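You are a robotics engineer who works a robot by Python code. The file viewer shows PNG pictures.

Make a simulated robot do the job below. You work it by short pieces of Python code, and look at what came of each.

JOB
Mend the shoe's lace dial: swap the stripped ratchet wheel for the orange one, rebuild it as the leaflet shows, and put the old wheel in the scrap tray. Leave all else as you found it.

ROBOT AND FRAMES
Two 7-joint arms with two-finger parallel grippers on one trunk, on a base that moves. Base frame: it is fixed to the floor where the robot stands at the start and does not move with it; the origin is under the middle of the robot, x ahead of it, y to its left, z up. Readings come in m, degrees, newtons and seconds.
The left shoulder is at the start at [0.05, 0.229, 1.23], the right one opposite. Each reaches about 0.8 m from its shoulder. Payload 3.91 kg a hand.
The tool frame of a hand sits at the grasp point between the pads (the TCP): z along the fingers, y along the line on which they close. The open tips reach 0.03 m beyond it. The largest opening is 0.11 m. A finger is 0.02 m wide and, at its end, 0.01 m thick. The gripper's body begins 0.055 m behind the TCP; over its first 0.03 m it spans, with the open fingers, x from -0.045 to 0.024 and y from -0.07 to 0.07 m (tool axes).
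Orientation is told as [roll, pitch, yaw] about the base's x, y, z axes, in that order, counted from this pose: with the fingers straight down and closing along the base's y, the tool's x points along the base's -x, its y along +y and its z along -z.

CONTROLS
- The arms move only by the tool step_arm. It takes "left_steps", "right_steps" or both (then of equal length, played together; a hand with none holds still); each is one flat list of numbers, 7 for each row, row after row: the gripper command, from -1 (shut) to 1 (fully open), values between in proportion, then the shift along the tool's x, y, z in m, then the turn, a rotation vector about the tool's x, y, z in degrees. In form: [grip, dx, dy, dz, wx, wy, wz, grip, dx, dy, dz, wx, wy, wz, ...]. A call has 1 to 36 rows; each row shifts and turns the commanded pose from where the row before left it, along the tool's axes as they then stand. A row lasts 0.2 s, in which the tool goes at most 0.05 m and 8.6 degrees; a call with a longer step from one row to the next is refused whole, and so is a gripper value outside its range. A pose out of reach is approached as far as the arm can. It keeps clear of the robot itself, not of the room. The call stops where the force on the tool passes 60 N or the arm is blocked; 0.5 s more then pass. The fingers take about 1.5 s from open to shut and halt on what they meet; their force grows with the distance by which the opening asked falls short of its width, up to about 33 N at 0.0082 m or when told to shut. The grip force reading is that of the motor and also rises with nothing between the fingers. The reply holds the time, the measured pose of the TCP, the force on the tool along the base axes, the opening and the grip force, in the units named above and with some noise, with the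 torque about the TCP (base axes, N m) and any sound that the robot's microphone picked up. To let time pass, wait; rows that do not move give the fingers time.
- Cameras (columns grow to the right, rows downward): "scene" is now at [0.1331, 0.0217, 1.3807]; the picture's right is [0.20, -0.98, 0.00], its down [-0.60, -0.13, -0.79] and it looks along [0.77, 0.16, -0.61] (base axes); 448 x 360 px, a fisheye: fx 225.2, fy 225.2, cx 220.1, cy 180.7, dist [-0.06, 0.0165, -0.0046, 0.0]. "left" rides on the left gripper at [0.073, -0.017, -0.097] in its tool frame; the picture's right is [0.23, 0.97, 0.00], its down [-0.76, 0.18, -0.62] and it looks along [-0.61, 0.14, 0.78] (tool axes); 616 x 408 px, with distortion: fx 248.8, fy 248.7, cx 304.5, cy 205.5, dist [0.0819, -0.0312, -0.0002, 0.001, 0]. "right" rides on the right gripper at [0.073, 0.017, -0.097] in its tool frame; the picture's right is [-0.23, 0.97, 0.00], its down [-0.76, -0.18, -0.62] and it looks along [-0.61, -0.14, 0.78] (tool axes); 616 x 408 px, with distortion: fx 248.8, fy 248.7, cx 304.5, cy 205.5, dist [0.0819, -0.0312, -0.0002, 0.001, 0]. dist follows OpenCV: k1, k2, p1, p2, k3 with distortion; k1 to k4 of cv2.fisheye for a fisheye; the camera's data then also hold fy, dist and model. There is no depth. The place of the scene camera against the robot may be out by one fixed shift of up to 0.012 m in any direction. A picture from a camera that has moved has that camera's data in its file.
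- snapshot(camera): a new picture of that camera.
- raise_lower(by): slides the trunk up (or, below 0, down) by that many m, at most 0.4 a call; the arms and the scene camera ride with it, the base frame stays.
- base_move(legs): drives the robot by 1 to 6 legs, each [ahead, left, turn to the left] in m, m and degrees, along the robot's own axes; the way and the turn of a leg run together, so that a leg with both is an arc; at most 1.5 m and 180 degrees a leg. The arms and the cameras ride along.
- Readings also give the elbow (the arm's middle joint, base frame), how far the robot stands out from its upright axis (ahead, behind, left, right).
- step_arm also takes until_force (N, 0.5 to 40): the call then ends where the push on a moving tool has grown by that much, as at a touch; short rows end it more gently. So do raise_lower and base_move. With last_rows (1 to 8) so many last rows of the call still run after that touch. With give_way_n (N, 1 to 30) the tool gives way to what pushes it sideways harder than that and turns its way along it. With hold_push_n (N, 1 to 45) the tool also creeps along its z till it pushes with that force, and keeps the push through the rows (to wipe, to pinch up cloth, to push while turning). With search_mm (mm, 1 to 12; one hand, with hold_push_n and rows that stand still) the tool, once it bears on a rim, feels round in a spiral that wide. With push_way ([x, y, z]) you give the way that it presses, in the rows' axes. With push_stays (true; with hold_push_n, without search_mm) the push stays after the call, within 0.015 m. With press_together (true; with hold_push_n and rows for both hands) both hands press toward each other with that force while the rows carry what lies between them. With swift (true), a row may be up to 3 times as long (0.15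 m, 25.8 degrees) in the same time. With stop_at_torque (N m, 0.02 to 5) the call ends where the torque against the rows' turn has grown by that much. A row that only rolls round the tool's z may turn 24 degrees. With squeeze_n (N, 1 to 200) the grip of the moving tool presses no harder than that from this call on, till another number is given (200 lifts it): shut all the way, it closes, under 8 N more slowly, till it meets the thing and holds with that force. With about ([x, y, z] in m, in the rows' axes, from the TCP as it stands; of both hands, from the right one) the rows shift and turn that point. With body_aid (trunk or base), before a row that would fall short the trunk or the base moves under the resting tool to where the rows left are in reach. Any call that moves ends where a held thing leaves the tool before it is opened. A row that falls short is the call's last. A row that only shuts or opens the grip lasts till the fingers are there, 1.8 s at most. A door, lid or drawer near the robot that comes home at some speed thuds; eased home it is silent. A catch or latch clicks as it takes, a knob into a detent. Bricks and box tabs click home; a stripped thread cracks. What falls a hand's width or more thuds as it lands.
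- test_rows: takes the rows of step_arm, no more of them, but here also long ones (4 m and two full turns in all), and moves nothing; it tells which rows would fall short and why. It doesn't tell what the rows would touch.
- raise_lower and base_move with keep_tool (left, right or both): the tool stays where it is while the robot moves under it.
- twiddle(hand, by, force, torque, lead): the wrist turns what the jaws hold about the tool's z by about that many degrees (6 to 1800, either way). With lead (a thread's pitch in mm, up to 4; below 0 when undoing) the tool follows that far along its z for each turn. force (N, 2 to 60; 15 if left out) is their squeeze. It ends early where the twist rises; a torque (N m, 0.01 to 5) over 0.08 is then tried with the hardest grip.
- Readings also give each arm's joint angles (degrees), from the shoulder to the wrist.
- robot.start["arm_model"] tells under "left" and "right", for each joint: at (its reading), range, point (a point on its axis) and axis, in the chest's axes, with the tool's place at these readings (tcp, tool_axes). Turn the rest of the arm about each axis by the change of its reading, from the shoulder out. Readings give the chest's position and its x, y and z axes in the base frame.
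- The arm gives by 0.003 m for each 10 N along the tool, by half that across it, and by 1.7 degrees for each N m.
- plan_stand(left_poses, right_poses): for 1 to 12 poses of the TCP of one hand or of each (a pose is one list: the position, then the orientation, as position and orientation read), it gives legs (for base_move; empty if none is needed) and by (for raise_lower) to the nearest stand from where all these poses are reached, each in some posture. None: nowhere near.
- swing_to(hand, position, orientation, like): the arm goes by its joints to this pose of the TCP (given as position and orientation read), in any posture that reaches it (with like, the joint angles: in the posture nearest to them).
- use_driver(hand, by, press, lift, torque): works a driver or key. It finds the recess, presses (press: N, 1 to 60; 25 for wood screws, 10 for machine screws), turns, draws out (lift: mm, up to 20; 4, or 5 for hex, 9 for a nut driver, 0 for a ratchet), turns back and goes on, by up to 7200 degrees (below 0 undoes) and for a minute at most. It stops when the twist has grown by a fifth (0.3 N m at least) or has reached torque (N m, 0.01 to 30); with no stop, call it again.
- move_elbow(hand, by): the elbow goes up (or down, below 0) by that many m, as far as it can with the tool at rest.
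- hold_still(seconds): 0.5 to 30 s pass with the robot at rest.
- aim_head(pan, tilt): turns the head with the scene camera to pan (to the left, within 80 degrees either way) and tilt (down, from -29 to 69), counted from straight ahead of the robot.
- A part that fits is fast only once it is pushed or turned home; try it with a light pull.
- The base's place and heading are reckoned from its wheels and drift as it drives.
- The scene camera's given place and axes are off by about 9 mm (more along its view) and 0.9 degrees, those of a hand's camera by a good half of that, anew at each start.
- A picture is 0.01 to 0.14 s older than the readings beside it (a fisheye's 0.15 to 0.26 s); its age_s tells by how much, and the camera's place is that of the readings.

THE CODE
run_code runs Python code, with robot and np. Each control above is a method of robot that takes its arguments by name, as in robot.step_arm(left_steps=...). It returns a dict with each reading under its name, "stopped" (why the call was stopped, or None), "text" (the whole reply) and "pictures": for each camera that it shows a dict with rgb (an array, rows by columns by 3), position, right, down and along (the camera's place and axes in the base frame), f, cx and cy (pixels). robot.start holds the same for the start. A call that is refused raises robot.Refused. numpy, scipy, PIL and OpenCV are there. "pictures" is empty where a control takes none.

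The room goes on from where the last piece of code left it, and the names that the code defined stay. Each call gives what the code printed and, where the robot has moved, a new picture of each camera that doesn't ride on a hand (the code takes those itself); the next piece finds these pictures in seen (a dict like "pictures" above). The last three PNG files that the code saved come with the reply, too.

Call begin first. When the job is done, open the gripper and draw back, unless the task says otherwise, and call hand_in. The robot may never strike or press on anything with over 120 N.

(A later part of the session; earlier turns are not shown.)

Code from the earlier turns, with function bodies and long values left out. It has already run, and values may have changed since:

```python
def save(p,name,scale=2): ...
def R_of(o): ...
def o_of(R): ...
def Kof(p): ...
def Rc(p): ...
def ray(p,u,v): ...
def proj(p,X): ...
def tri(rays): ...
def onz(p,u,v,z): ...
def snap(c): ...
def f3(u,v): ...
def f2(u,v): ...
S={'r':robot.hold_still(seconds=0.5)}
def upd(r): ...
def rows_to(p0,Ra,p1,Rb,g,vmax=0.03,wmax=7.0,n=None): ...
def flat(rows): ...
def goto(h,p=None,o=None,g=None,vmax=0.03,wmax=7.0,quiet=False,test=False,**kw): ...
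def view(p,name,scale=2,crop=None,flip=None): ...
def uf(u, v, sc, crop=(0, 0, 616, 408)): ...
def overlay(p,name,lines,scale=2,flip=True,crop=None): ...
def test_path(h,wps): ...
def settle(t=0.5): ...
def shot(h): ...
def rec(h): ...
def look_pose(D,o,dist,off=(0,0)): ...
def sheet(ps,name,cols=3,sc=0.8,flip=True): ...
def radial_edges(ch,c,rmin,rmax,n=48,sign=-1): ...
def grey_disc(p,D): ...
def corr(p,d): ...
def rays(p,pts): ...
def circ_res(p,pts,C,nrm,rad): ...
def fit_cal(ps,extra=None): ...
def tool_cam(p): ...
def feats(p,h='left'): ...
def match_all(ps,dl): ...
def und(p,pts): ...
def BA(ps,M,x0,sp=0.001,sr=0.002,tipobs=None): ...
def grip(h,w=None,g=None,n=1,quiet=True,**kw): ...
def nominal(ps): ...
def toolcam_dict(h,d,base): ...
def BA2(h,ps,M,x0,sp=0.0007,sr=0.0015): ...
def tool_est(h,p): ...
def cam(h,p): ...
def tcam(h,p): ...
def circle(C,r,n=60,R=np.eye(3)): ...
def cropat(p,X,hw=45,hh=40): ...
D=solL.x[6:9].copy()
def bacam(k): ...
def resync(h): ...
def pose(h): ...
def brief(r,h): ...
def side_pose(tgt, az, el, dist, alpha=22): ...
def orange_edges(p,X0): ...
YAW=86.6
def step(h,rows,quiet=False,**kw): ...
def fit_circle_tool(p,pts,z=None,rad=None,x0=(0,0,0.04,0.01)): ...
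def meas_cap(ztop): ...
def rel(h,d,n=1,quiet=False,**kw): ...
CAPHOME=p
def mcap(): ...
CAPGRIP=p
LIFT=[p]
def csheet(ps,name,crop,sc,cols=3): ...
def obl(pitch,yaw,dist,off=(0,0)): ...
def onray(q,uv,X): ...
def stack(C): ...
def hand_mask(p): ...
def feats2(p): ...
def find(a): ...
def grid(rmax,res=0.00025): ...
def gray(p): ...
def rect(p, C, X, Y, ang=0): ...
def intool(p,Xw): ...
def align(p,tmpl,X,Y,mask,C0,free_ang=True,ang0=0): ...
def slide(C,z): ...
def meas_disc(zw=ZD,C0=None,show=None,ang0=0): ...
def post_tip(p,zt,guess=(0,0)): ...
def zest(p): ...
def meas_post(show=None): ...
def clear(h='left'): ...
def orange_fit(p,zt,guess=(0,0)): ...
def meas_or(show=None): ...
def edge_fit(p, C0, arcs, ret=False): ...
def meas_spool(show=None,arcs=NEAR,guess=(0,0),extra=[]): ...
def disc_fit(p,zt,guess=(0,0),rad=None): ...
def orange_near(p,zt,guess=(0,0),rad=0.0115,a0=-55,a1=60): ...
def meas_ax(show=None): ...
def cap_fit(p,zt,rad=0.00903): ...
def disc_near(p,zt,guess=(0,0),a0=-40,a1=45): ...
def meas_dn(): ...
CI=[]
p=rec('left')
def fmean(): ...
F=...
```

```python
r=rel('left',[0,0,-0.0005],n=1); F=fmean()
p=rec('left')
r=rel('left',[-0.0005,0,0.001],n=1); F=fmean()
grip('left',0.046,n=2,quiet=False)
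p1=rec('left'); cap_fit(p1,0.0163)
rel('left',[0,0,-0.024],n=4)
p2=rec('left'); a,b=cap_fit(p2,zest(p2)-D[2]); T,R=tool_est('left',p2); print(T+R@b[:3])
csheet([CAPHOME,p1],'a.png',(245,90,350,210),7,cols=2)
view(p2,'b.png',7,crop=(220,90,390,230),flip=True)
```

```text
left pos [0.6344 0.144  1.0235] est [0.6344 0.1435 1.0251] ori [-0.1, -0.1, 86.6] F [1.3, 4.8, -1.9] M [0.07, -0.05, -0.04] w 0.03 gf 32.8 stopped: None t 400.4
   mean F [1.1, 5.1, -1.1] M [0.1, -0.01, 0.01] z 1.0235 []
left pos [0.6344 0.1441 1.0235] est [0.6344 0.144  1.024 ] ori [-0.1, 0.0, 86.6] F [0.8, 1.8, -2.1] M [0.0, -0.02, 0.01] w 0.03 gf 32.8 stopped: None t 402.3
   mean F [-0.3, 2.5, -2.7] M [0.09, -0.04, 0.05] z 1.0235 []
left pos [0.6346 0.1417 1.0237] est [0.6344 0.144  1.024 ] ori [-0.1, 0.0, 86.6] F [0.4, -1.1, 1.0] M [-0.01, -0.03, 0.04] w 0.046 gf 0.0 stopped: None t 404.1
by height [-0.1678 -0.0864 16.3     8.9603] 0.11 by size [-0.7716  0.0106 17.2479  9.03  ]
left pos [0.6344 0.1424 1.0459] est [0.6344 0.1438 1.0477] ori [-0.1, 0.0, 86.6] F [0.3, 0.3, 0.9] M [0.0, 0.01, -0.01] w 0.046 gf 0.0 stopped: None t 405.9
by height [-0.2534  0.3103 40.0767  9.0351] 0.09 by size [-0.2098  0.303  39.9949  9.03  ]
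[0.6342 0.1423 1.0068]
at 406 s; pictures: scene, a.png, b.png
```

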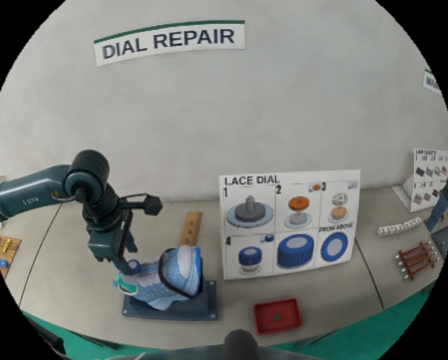

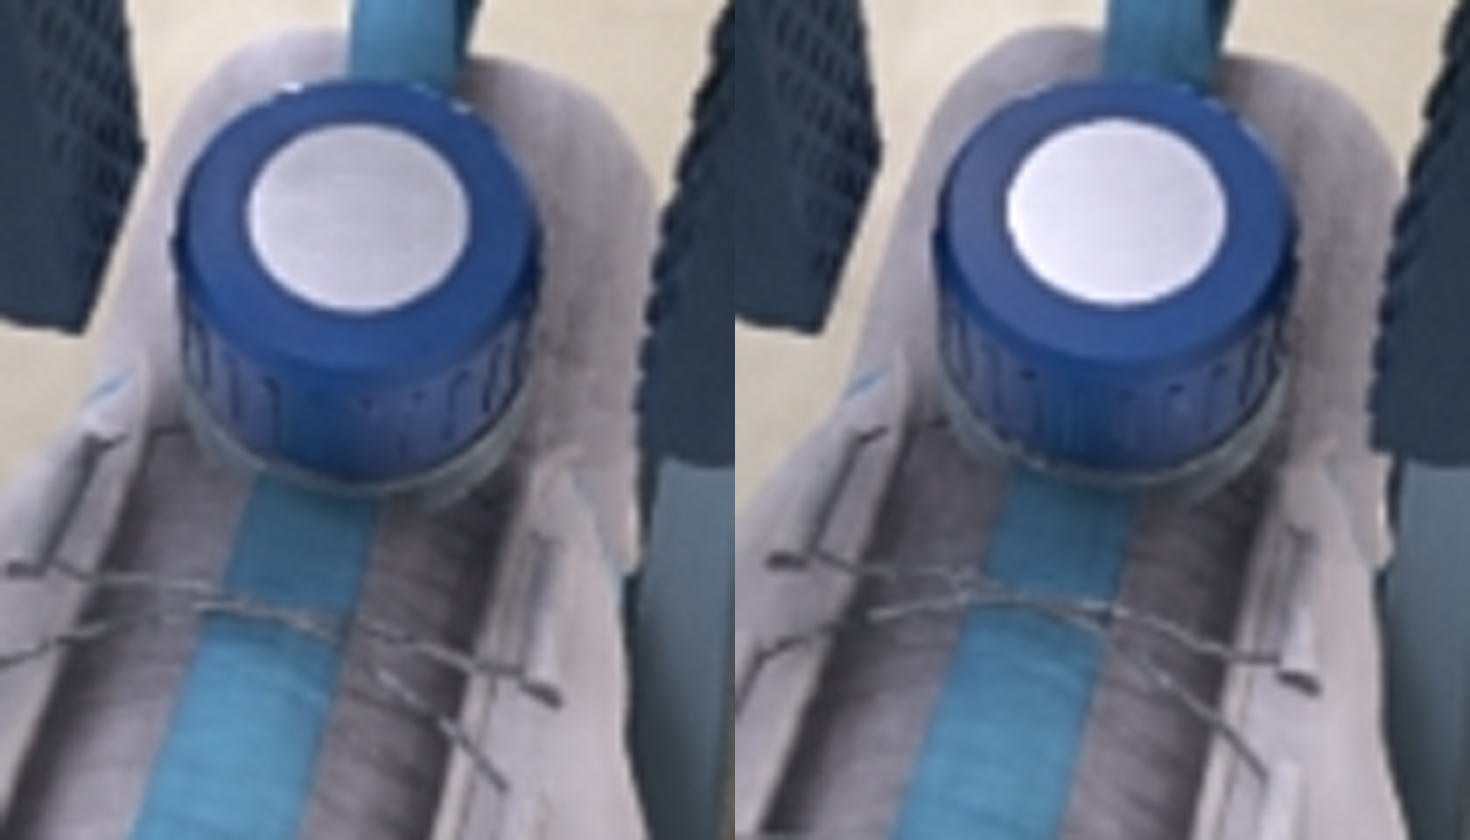

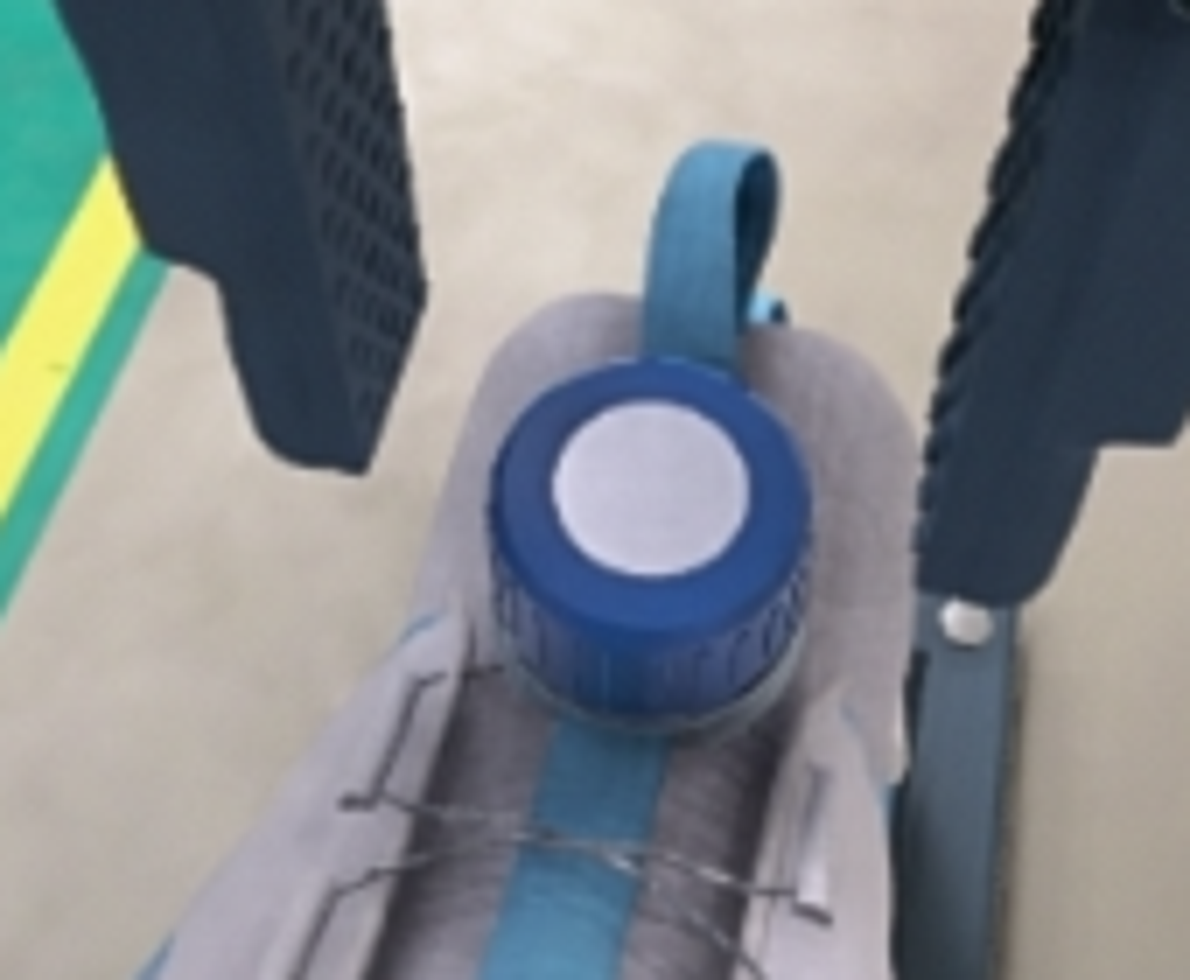

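```python
goto('left',[D[0],D[1],1.095],[0,0,YAW],quiet=True)
goto('left',[D[0]+0.02,D[1],1.095],[0,0,150],quiet=True)
goto('left',[D[0]+0.04,D[1],1.095],[0,-20,180],quiet=True)
q,o=obl(-48,180,0.082,(-0.007,0))
goto('left',q,o,vmax=0.01,wmax=5)
ps=rec('left'); view(ps,'a.png',12,crop=(250,90,345,165),flip=True)
goto('left',[D[0]+0.04,D[1],1.10],[0,-20,180],quiet=True)
goto('left',[D[0]+0.02,D[1],1.12],[0,0,150],quiet=True)
goto('left',[0.65,0.22,1.16],[0,0,60],quiet=True)
grip('left',0.11)
goto('left',[0.66,0.32,1.2],[0,0,0])
sc2=snap('scene'); view(sc2,'b.png',5,crop=(60,150,380,345))
print(S['r']['left_grip_width'],S['r']['right_grip_width'])
```

```text
left pos [0.7009 0.1431 1.0493] est [0.7002 0.143  1.0496] ori [0.2, -48.1, 179.8] F [0.4, 0.5, -0.4] M [0.01, -0.03, -0.04] w 0.046 gf 0.0 stopped: None t 412.8
left pos [0.6602 0.3199 1.202 ] est [0.66   0.32   1.2004] ori [0.3, 0.0, 0.3] F [-0.1, -0.8, -0.1] M [0.01, 0.01, 0.0] w 0.1099 gf 0.0 stopped: None t 422.6
0.1099 0.1102
at 423 s; pictures: scene, a.png, b.png
```

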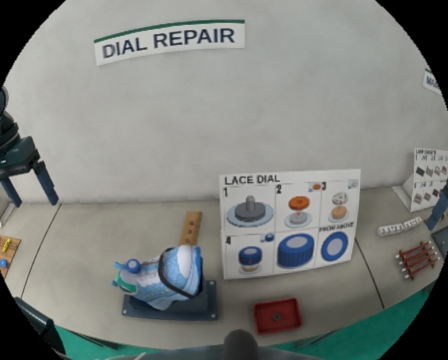

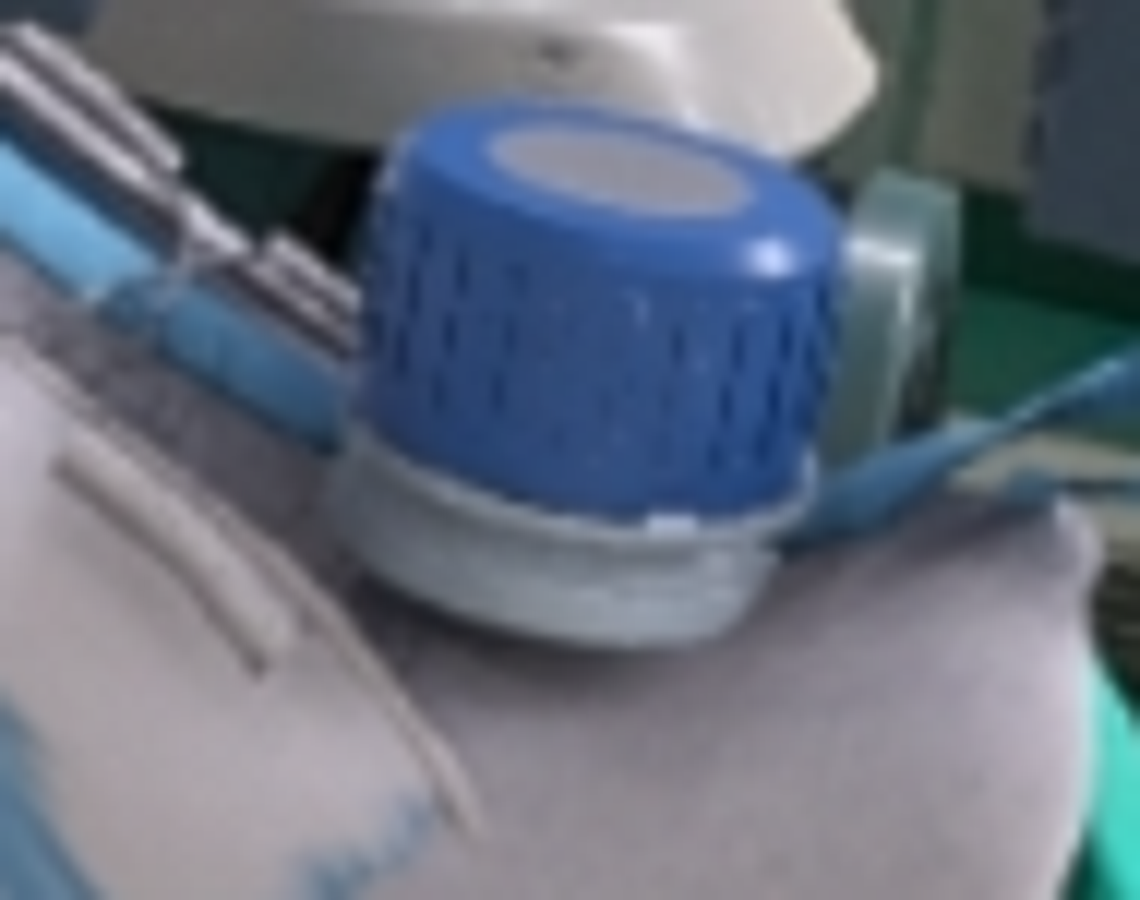

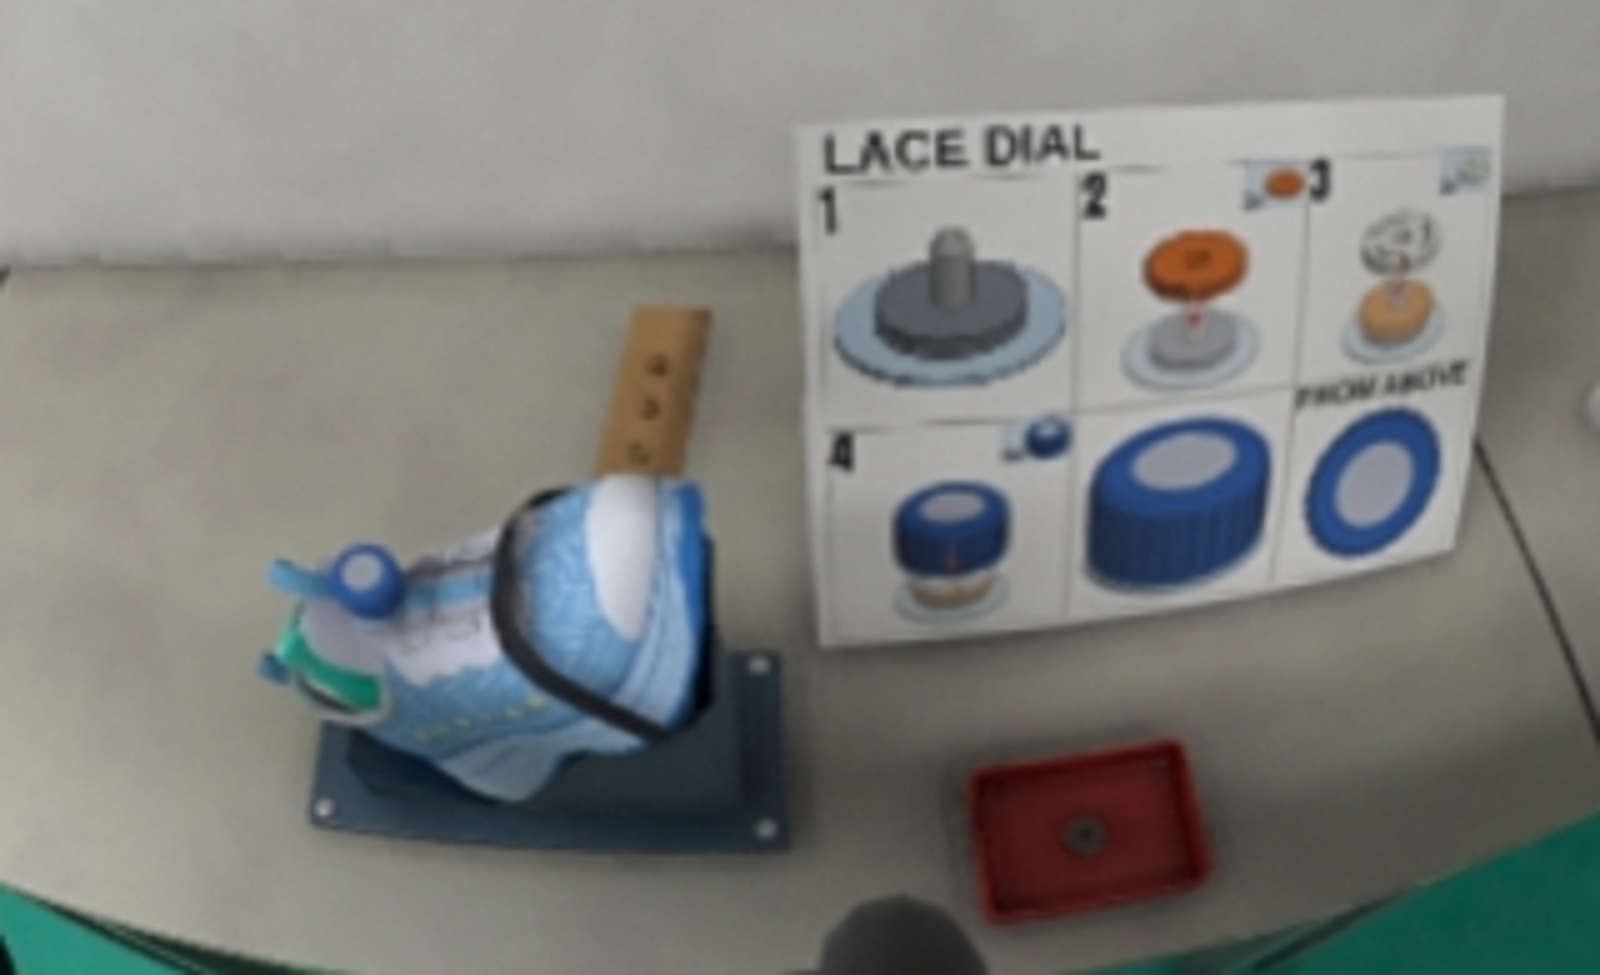

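Request:
hand_in()

```text
Handed in.
```

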